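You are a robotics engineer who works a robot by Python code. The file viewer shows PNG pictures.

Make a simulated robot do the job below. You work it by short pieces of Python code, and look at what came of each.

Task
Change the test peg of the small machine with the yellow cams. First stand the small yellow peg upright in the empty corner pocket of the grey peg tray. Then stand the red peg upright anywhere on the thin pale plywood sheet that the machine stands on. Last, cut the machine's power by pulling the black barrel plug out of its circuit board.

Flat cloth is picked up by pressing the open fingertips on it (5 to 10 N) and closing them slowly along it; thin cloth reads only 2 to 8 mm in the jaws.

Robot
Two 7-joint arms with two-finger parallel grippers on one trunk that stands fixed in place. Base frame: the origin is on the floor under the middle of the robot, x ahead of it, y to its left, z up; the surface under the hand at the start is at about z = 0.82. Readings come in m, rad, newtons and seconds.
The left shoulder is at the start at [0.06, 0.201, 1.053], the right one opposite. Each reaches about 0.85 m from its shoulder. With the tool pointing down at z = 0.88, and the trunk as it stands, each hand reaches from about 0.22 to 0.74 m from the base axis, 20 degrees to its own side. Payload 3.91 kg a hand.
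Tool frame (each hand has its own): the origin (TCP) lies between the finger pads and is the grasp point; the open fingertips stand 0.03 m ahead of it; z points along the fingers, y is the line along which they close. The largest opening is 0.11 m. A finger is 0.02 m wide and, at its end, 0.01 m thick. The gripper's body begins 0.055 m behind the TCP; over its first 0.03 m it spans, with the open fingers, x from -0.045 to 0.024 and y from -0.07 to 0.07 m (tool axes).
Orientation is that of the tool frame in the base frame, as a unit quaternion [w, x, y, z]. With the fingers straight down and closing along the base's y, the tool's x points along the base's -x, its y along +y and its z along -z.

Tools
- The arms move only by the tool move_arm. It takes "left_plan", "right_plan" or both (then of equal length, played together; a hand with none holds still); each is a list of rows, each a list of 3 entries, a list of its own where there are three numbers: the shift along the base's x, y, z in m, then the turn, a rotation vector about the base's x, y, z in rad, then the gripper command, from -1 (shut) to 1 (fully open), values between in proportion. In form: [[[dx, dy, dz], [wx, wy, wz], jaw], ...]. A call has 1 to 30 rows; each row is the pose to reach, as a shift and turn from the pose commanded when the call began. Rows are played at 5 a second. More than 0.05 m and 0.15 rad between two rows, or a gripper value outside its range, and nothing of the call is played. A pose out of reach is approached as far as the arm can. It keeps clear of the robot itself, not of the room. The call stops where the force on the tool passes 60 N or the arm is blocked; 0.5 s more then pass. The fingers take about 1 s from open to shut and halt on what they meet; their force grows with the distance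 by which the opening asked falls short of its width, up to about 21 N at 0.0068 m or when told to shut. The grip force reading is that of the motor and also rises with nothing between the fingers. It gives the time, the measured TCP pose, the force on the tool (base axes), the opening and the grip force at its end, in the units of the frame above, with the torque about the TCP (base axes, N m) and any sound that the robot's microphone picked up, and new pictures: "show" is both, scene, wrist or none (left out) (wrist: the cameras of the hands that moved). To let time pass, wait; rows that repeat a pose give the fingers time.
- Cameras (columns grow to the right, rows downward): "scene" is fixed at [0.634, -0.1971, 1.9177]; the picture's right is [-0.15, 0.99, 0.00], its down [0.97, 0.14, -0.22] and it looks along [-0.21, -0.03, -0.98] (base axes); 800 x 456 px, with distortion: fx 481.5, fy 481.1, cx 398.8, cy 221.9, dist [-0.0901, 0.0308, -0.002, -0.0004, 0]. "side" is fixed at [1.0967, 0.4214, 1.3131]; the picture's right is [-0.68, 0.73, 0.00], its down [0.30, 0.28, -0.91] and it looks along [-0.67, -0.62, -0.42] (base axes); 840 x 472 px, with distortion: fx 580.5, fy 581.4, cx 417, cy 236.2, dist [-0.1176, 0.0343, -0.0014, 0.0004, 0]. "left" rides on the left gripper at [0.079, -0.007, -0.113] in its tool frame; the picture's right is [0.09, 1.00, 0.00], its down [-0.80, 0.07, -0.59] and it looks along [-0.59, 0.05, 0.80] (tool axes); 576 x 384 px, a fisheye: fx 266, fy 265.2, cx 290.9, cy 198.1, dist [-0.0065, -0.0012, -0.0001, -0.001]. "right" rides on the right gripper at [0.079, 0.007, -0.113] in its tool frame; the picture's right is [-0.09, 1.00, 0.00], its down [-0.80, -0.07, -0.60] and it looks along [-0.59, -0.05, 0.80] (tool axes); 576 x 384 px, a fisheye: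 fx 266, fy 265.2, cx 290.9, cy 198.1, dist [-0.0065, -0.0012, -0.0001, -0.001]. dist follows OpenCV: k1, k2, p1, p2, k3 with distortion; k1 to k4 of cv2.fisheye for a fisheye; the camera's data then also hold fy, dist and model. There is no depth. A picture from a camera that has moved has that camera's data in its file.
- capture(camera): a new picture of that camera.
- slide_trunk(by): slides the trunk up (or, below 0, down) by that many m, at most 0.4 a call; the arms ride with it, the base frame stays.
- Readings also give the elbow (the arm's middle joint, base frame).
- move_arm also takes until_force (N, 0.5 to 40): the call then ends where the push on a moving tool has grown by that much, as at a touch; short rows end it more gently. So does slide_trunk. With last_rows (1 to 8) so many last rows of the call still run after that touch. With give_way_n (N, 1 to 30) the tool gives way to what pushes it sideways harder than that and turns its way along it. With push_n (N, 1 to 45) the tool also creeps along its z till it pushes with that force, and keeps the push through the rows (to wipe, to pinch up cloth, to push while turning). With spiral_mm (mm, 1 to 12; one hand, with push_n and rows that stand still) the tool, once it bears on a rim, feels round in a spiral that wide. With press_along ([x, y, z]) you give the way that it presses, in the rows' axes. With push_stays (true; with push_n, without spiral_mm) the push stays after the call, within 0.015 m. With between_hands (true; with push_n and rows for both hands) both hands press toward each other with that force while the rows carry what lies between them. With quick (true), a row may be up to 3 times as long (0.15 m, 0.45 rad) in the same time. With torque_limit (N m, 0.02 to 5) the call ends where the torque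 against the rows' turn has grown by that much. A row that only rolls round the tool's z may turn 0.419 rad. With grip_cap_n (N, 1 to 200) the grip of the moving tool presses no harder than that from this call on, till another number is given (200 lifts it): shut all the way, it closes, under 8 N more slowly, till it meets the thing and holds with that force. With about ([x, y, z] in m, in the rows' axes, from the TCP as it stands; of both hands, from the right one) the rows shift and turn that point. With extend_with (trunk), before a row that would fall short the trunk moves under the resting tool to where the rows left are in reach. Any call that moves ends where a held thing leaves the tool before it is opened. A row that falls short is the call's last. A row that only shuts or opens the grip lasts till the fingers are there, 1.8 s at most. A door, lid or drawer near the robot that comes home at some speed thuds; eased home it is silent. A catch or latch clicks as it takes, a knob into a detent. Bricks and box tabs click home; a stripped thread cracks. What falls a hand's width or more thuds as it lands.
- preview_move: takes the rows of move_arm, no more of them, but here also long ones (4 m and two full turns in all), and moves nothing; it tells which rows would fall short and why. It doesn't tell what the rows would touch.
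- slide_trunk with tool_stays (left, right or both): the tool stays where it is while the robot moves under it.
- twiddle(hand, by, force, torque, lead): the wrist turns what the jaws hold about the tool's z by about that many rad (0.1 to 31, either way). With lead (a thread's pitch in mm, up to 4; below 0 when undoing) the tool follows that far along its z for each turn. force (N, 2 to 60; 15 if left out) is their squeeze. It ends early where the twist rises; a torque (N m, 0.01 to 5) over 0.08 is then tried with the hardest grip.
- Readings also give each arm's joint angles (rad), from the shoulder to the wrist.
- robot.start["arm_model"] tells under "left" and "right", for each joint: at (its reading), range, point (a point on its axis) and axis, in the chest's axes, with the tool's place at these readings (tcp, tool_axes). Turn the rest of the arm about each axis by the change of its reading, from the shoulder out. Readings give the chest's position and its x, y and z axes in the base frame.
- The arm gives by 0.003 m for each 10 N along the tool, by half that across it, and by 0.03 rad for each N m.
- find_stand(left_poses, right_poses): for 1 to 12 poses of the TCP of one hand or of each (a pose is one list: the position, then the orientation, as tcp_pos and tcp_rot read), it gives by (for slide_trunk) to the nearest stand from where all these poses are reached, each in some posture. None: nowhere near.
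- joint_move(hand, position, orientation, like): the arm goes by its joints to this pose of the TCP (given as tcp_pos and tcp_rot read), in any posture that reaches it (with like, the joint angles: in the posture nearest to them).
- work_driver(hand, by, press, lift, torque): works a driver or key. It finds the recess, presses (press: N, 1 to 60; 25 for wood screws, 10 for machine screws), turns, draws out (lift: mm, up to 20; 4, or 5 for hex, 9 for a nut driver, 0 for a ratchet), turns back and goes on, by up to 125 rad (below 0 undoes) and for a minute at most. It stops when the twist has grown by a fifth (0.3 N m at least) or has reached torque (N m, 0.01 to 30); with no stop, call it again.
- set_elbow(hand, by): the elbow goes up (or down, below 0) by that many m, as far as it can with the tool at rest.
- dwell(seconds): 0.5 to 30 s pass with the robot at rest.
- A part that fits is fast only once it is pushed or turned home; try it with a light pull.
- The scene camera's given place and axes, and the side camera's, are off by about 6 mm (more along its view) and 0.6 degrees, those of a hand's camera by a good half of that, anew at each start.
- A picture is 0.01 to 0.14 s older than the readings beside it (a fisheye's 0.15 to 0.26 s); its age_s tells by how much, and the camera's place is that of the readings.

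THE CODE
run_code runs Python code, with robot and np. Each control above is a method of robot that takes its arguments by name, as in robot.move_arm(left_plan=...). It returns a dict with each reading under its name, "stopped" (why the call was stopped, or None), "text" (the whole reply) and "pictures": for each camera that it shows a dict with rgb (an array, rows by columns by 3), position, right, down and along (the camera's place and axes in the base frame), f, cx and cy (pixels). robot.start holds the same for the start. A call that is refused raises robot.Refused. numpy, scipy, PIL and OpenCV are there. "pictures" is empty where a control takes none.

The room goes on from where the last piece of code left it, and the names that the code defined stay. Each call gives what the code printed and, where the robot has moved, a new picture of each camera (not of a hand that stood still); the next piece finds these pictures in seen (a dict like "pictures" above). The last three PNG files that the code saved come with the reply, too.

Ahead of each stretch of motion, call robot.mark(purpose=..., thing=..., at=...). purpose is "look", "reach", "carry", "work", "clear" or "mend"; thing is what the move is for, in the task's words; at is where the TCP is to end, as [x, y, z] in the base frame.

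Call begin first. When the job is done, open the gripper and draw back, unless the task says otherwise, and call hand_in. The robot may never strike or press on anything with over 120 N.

Request:
begin()

```text
The code runs in /workdir/runs/start0.
time: 0.0
left_tcp_pos: [0.4443, 0.0113, 1.1245]
left_tcp_rot: [-0.001, 0.0, 1.0, -0.001]
left_ft_force: [0.2, -0.3, -0.3]
left_ft_torque: [0.0, 0.02, -0.01]
left_opening: 0.1101
left_finger_force: 0.0
left_joint angles: [-0.691, 0.539, -0.119, 1.342, -0.23, 1.463, 0.634]
left_elbow: [0.1954, 0.1983, 1.3638]
right_tcp_pos: [0.3413, -0.3829, 1.1134]
right_tcp_rot: [-0.001, 0.0, 1.0, 0.001]
right_ft_force: [0.7, -0.2, 0.0]
right_ft_torque: [-0.01, 0.0, 0.01]
right_opening: 0.1098
right_finger_force: 0.0
right_joint angles: [0.4, -0.063, 0.119, 1.714, -0.333, 1.398, -0.239]
right_elbow: [0.0403, -0.3111, 1.3735]
trunk travel left (down, up): [-0.497, 0.093]
chest position: [0.0015, -0.0005, 1.0533]
chest axes: [[1.0, 0.0002, -0.0014], [-0.0002, 1.0, 0.0008], [0.0014, -0.0008, 1.0]]
at 0 s; pictures: scene, right, left, side
```

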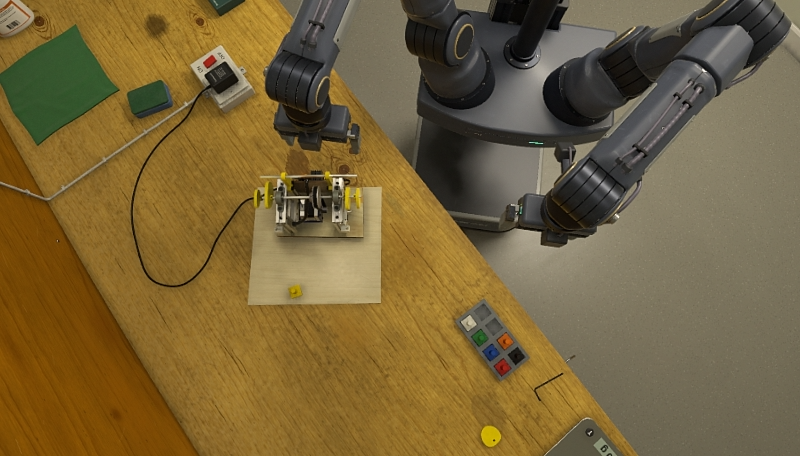

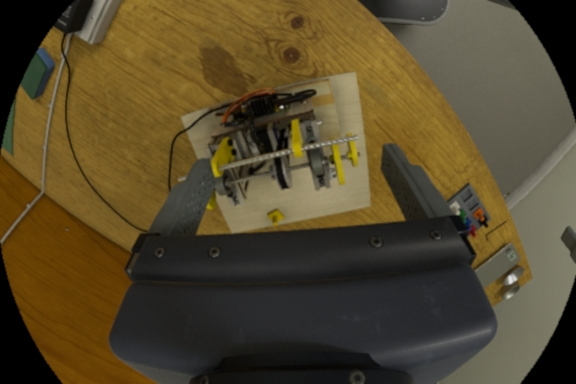

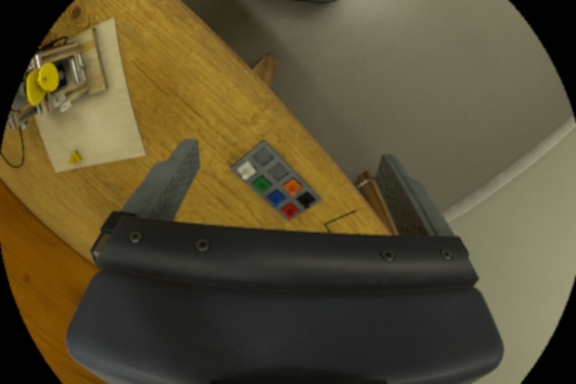

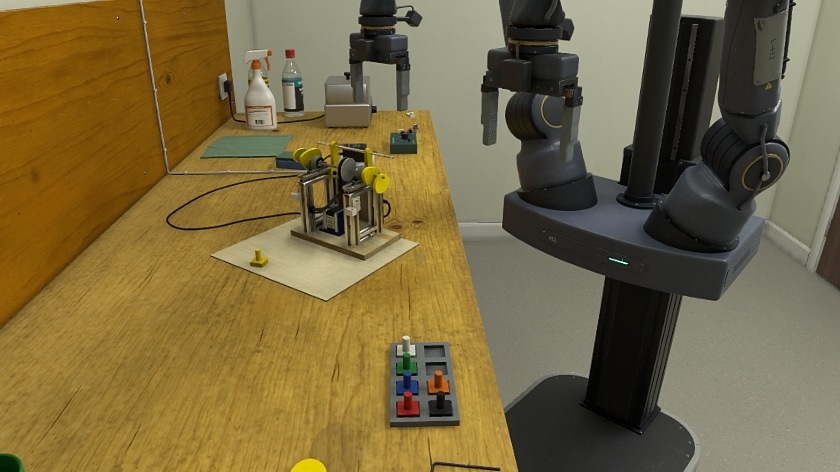

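```python
import cv2, numpy as np
from PIL import Image
S=robot.start
print(S.keys())
P=S['pictures']
for k,v in P.items():
    print(k,{a:(b if a!='rgb' else b.shape) for a,b in v.items()})
def crop(p,box,scale,name):
    im=Image.fromarray(p['rgb']).crop(box)
    im=im.resize((im.width*scale,im.height*scale),Image.BICUBIC); im.save(name)
crop(P['scene'],(230,150,400,320),6,'a.png')
crop(P['side'],(200,120,440,310),5,'b.png')
crop(P['right'],(150,60,390,250),5,'c.png')
print(S['arm_model'])
```

```text
dict_keys(['stopped', 'text', 'time', 'left_tcp_pos', 'left_tcp_rot', 'left_ft_force', 'left_ft_torque', 'left_opening', 'left_finger_force', 'left_joint angles', 'left_elbow', 'right_tcp_pos', 'right_tcp_rot', 'right_ft_force', 'right_ft_torque', 'right_opening', 'right_finger_force', 'right_joint angles', 'right_elbow', 'trunk travel left (down, up)', 'chest position', 'chest axes', 'pictures', 'arm_model'])
scene {'position': array([ 0.634 , -0.1971,  1.9177]), 'right': array([-0.1467,  0.9892,  0.    ]), 'down': array([ 0.9659,  0.1432, -0.2156]), 'along': array([-0.2133, -0.0316, -0.9765]), 'f': 481.5, 'cx': 398.8, 'cy': 221.9, 'fy': 481.1, 'dist': array([-0.0901,  0.0308, -0.002 , -0.0004,  0.    ]), 'model': 'radial', 'age_s': 0.07, 'rgb': (456, 800, 3)}
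right {'position': array([ 0.2631, -0.3745,  1.2275]), 'right': array([ 0.0885,  0.9961, -0.0012]), 'down': array([ 0.8018, -0.0705,  0.5934]), 'along': array([ 0.591 , -0.0535, -0.805 ]), 'f': 266.0, 'cx': 290.9, 'cy': 198.1, 'fy': 265.2, 'dist': array([-0.0065, -0.0012, -0.0001, -0.001 ]), 'model': 'fisheye', 'age_s': 0.24, 'rgb': (384, 576, 3)}
left {'position': array([0.3659, 0.0045, 1.2387]), 'right': array([-0.0873,  0.9962,  0.0018]), 'down': array([0.8021, 0.0692, 0.5931]), 'along': array([ 0.5908,  0.0533, -0.8051]), 'f': 266.0, 'cx': 290.9, 'cy': 198.1, 'fy': 265.2, 'dist': array([-0.0065, -0.0012, -0.0001, -0.001 ]), 'model': 'fisheye', 'age_s': 0.174, 'rgb': (384, 576, 3)}
side {'position': array([1.0967, 0.4214, 1.3131]), 'right': array([-0.6796,  0.7336,  0.    ]), 'down': array([ 0.3046,  0.2823, -0.9097]), 'along': array([-0.6673, -0.6182, -0.4153]), 'f': 580.5, 'cx': 417.0, 'cy': 236.2, 'fy': 581.4, 'dist': array([-0.1176,  0.0343, -0.0014,  0.0004,  0.    ]), 'model': 'radial', 'age_s': 0.073, 'rgb': (472, 840, 3)}
{'left': {'at': [-0.69185, 0.53983, -0.11798, 1.34233, -0.23108, 1.46259, 0.63286], 'range': [[-2.25147, 2.25147], [-1.46608, 2.05949], [-2.56563, 2.56563], [0.03491, 2.6529], [-2.86234, 2.86234], [-2.00713, 2.00713], [-3.00197, 3.00197]], 'point': [[0.0588, 0.147, -0.151], [0.0586, 0.2023, 0.0001], [0.0986, 0.2009, 0.0933], [0.1919, 0.1978, 0.3107], [0.272, 0.1391, 0.3001], [0.4421, 0.0144, 0.2776], [0.4422, 0.0143, 0.2076]], 'axis': [[-0.0013, 0.3437, 0.9391], [0.6383, 0.7232, -0.2638], [-0.3946, 0.0131, -0.9188], [0.5561, 0.7994, -0.2274], [-0.8019, 0.588, 0.1062], [0.5913, 0.8064, 0.0003], [-0.0016, 0.0008, 1.0]], 'slides': [False, False, False, False, False, False, False], 'tcp': [0.4424, 0.0142, 0.0726], 'tool_axes': [[-1.0, -0.0002, -0.0016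], [-0.0002, 1.0, -0.0008], [0.0016, -0.0008, -1.0]]}, 'right': {'at': [0.40038, -0.06283, 0.11903, 1.71461, -0.33318, 1.39801, -0.23894], 'range': [[-2.25147, 2.25147], [-1.46608, 2.05949], [-2.56563, 2.56563], [0.03491, 2.6529], [-2.86234, 2.86234], [-2.00713, 2.00713], [-3.00197, 3.00197]], 'point': [[0.0588, -0.1455, -0.1508], [0.0586, -0.2006, 0.0005], [0.0526, -0.2328, 0.0964], [0.0386, -0.3082, 0.3203], [0.1342, -0.3315, 0.3033], [0.3373, -0.3809, 0.2672], [0.3374, -0.3809, 0.1972]], 'axis': [[0.0013, 0.3421, -0.9397], [0.3893, 0.8654, 0.3156], [-0.0591, -0.3185, 0.9461], [0.2775, 0.9052, 0.322], [0.9575, -0.233, -0.1701], [0.2364, 0.9717, -0.0003], [0.0017, -0.0007, -1.0]], 'slides': [False, False, False, False, False, False, False], 'tcp': [0.3377, -0.381, 0.0622], 'tool_axes': [[-1.0, -0.0003, -0.0017], [-0.0003, 1.0, -0.0007], [0.0017, -0.0007, -1.0]]}}
at 0 s; pictures: a.png, b.png, c.png
```

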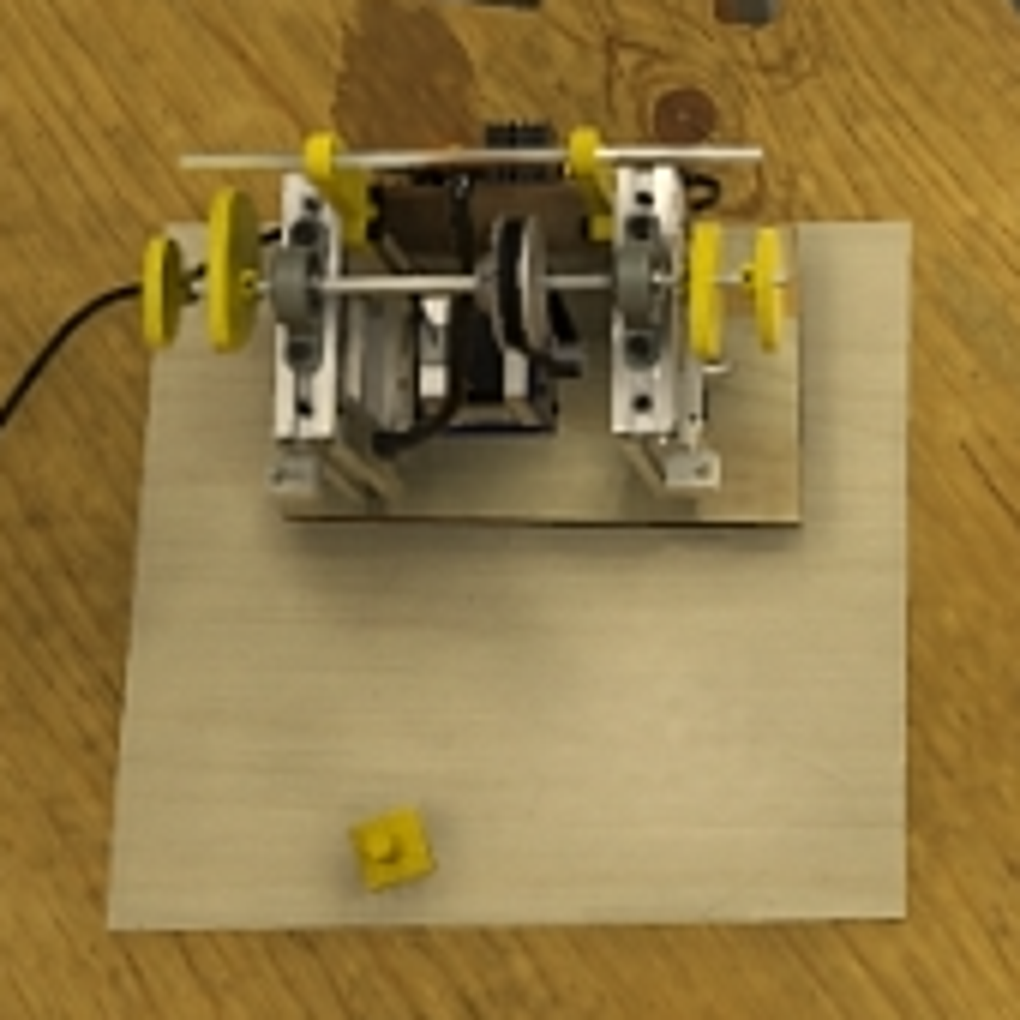

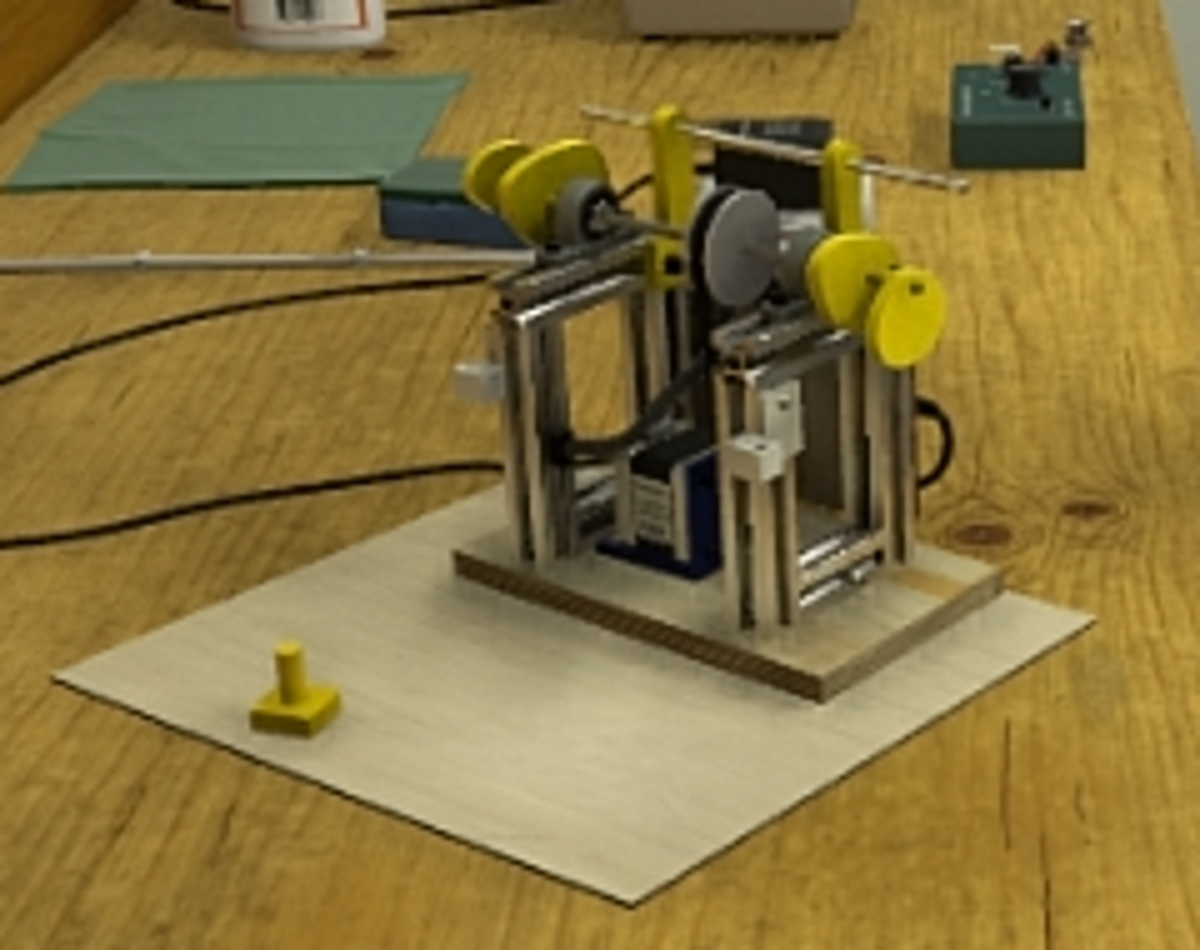

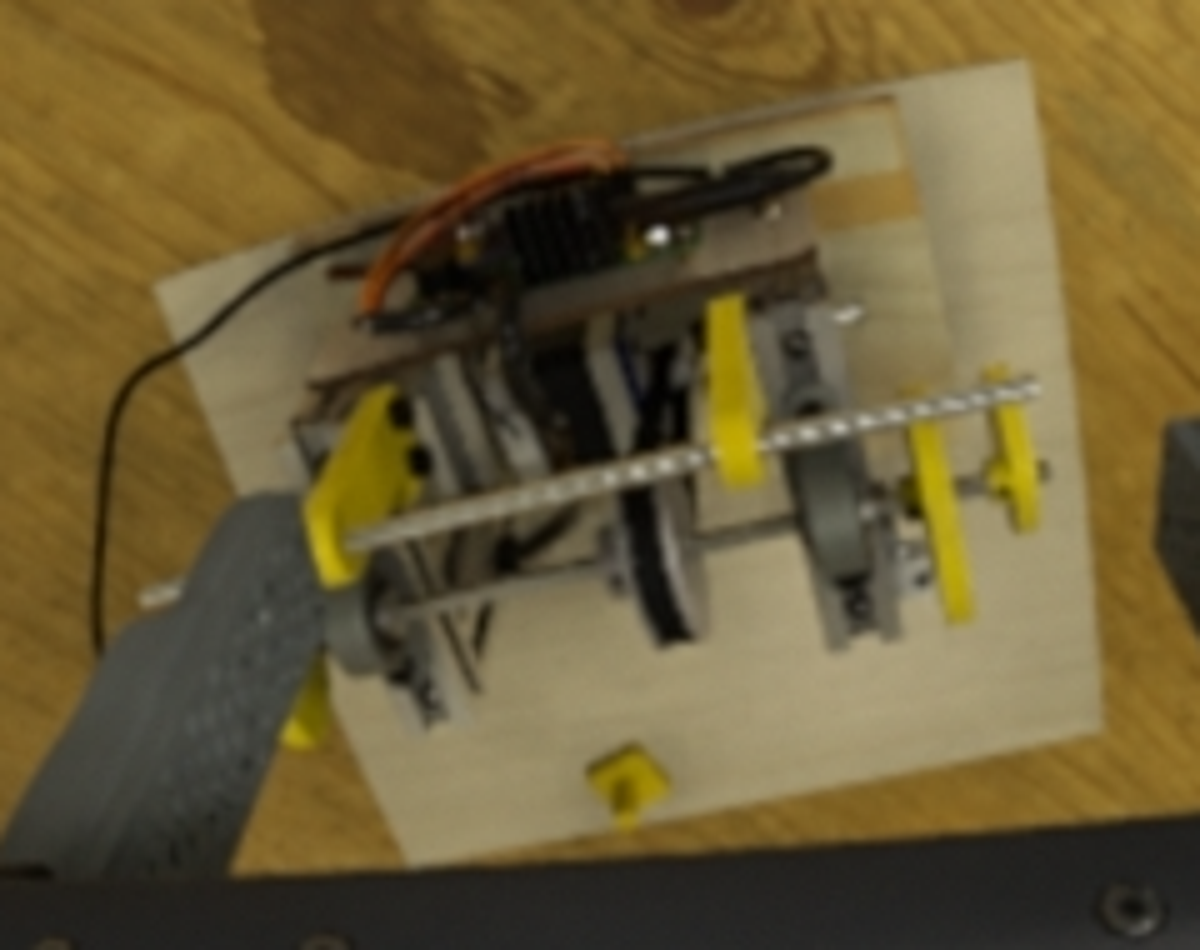

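```python
def K(p): return np.array([[p['f'],0,p['cx']],[0,p['fy'],p['cy']],[0,0,1.]])
def Rm(p): return np.array([p['right'],p['down'],p['along']]).T
def ray(p,uv):
    pt=np.array([[uv]],float)
    if p['model']=='fisheye': n=cv2.fisheye.undistortPoints(pt,K(p),np.array(p['dist'],float))[0,0]
    else: n=cv2.undistortPointsIter(pt,K(p),np.array(p['dist'],float),None,None,(3,100,1e-9))[0,0]
    d=Rm(p)@np.array([n[0],n[1],1]); return np.array(p['position']),d/np.linalg.norm(d)
def onz(p,uv,z):
    o,d=ray(p,uv); return o+d*(z-o[2])/d[2]
def proj(p,X):
    X=np.atleast_2d(np.array(X,float)); c=(X-p['position'])@Rm(p)
    if p['model']=='fisheye': u=cv2.fisheye.projectPoints(c.reshape(-1,1,3),np.zeros(3),np.zeros(3),K(p),np.array(p['dist'],float))[0]
    else: u=cv2.projectPoints(c,np.zeros(3),np.zeros(3),K(p),np.array(p['dist'],float))[0]
    return u.reshape(-1,2)
def tri(obs):
    A=np.zeros((3,3));b=np.zeros(3);rs=[]
    for p,uv in obs:
        o,d=ray(p,uv);M=np.eye(3)-np.outer(d,d);A+=M;b+=M@o;rs.append((o,M))
    X=np.linalg.solve(A,b); return X,[np.linalg.norm(M@(X-o)) for o,M in rs]
np.set_printoptions(precision=4,suppress=True)
def cp(box,s,xy): return (box[0]+(xy[0]+.5)/s-.5,box[1]+(xy[1]+.5)/s-.5)
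A=lambda *xy:(P['scene'],cp((230,150),6,xy))
B=lambda *xy:(P['side'],cp((200,120),5,xy))
C=lambda *xy:(P['right'],cp((150,60),5,xy))
print('sheet corners')
print(tri([A(108,929),B(50,678),C(410,866)]))
print(tri([A(905,917),B(631,905),C(1102,730)]))
print(tri([A(912,222),B(1097,618),C(1027,60)]))
print(tri([A(163,222),C(153,287)]))
print('peg top',tri([A(380,845),B(289,648),C(627,820)]))
print('rod ends',tri([A(180,162),B(582,110),C(142,600)]),tri([A(762,154),B(968,186),C(1038,385)]))
print('base corner',tri([A(800,520),B(822,680)]),tri([A(797,226),B(1003,570),C(895,98)]))
crop(P['scene'],(445,290,540,390),10,'a.png')
crop(P['side'],(375,325,475,435),9,'b.png')
crop(P['left'],(220,130,330,230),9,'c.png')
```

```text
sheet corners
(array([ 0.6406, -0.5409,  0.8226]), [np.float64(0.005993517989727165), np.float64(0.004244100233178205), np.float64(0.004481758428989829)])
(array([ 0.5905, -0.2472,  0.8219]), [np.float64(0.005770225769244149), np.float64(0.004863476476273705), np.float64(0.002333966286688543)])
(array([ 0.3255, -0.285 ,  0.8246]), [np.float64(0.00861276101633105), np.float64(0.00427547853867086), np.float64(0.005894267280306424)])
(array([ 0.3679, -0.5647,  0.8489]), [np.float64(0.00629706239355067), np.float64(0.006297062393550774)])
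peg top (array([ 0.5942, -0.4383,  0.8532]), [np.float64(0.00512440663259931), np.float64(0.004488663355407309), np.float64(0.0037303882450573605)])
rod ends (array([ 0.3899, -0.5118,  1.0019]), [np.float64(0.007636926813117072), np.float64(0.003520046853424609), np.float64(0.005825629315131088)]) (array([ 0.358 , -0.3227,  1.002 ]), [np.float64(0.005749165550012317), np.float64(0.003969793606294834), np.float64(0.0046059255956456616)])
base corner (array([ 0.4451, -0.312 ,  0.8279]), [np.float64(0.004468369910038408), np.float64(0.004468369910038596)]) (array([ 0.3354, -0.3276,  0.8352]), [np.float64(0.007320208368256638), np.float64(0.003847948883907342), np.float64(0.004949801382044325)])
at 0 s; pictures: a.png, b.png, c.png
```

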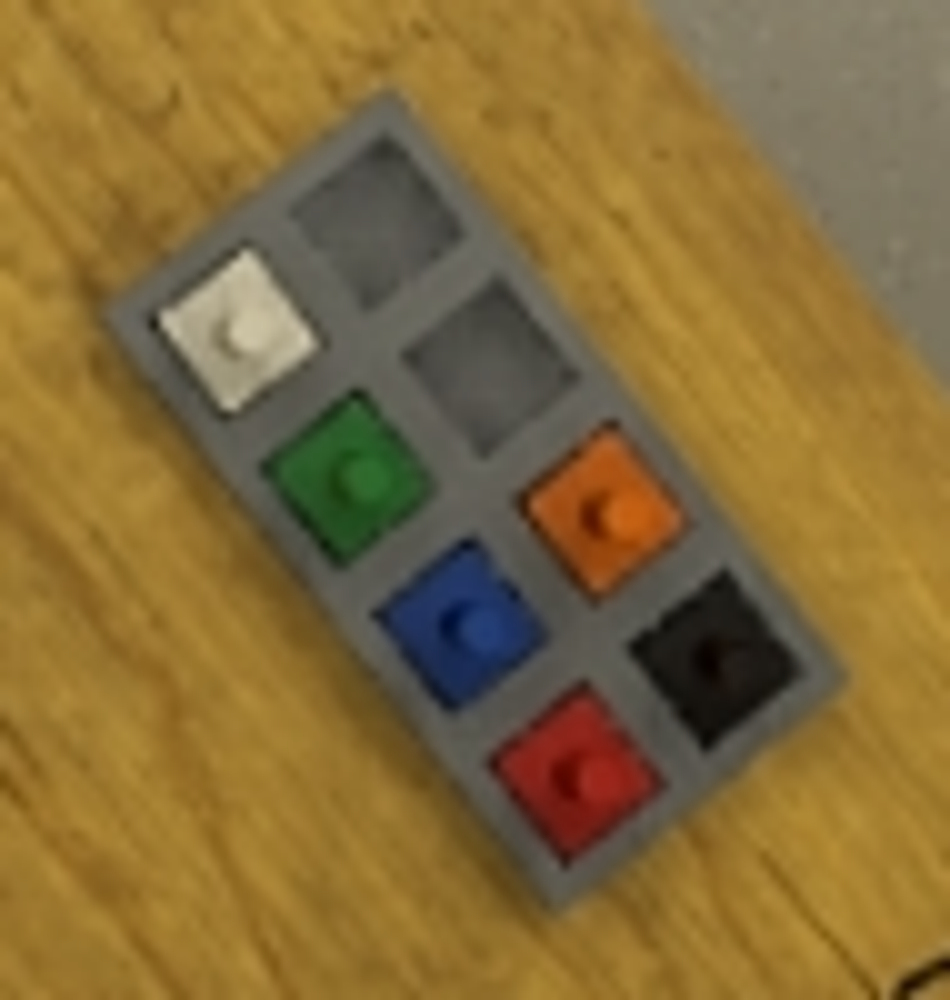

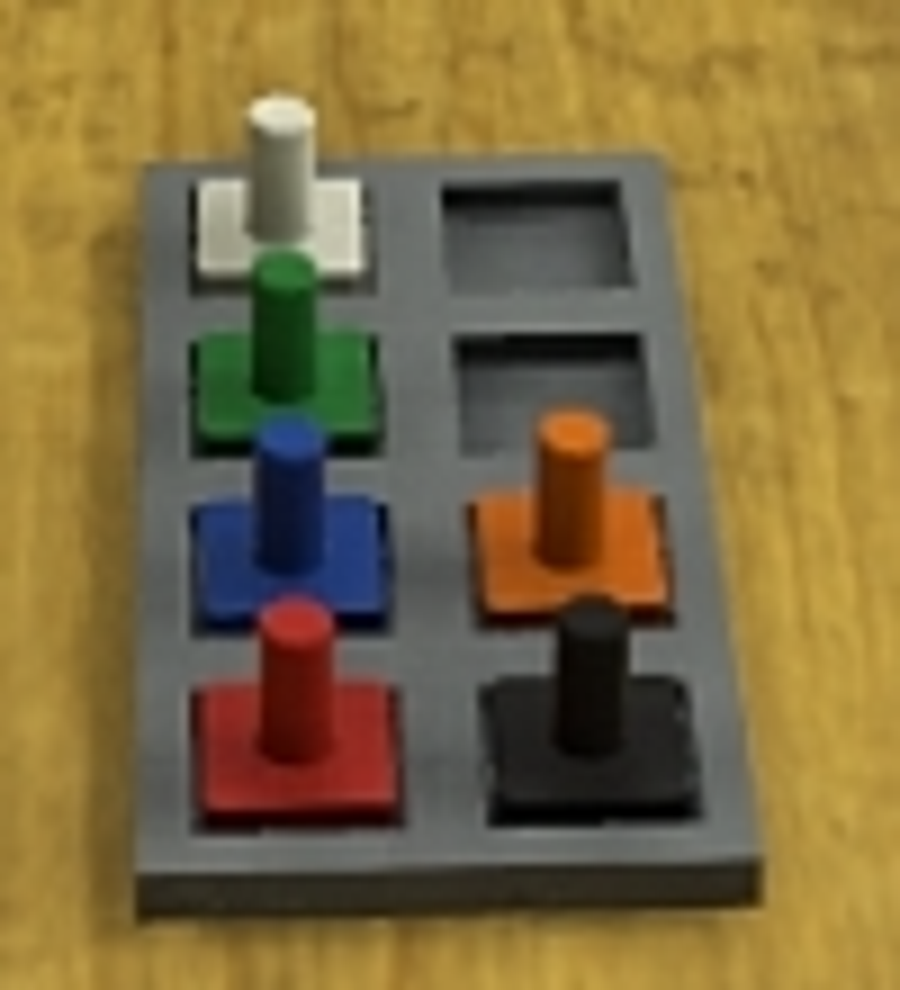

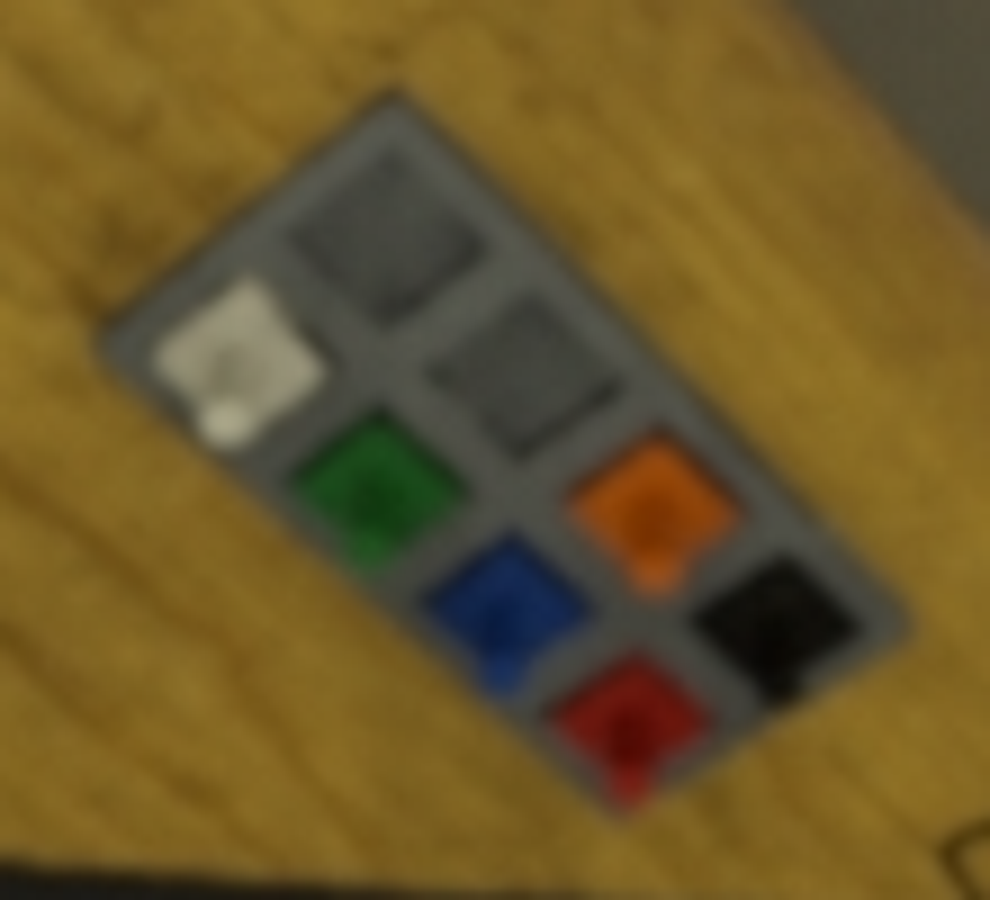

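```python
crop(P['left'],(0,0,180,200),5,'a.png')
crop(P['right'],(420,160,560,310),6,'b.png')
crop(P['right'],(0,0,200,260),4,'c.png')
```

```text
at 0 s; pictures: a.png, b.png, c.png
```

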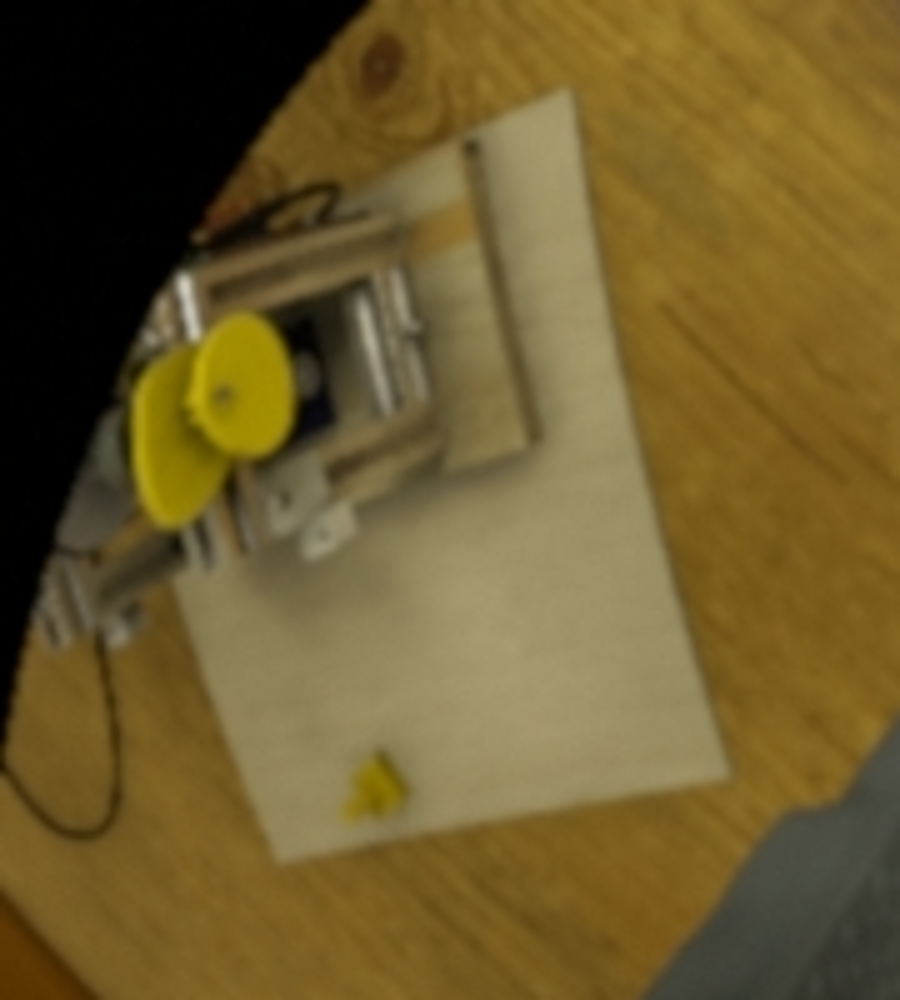

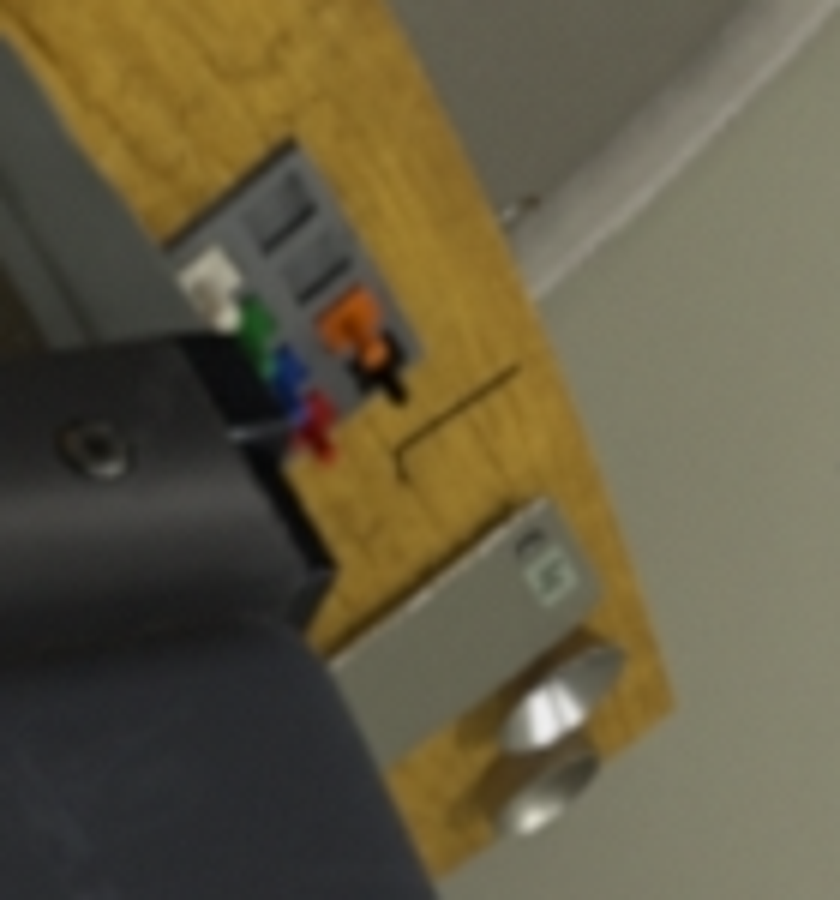

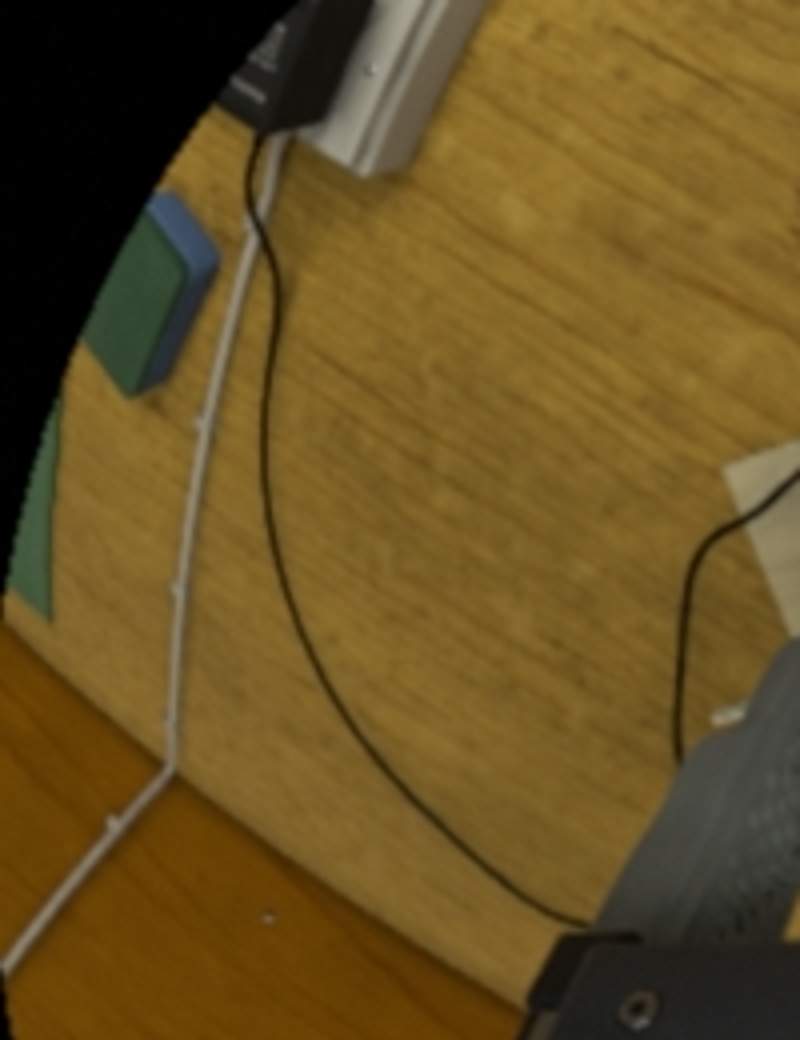

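```python
crop(P['scene'],(0,0,400,320),4,'a.png')
crop(P['side'],(140,90,460,320),5,'b.png')
crop(P['right'],(200,70,330,140),11,'c.png')
```

```text
at 0 s; pictures: a.png, b.png, c.png
```

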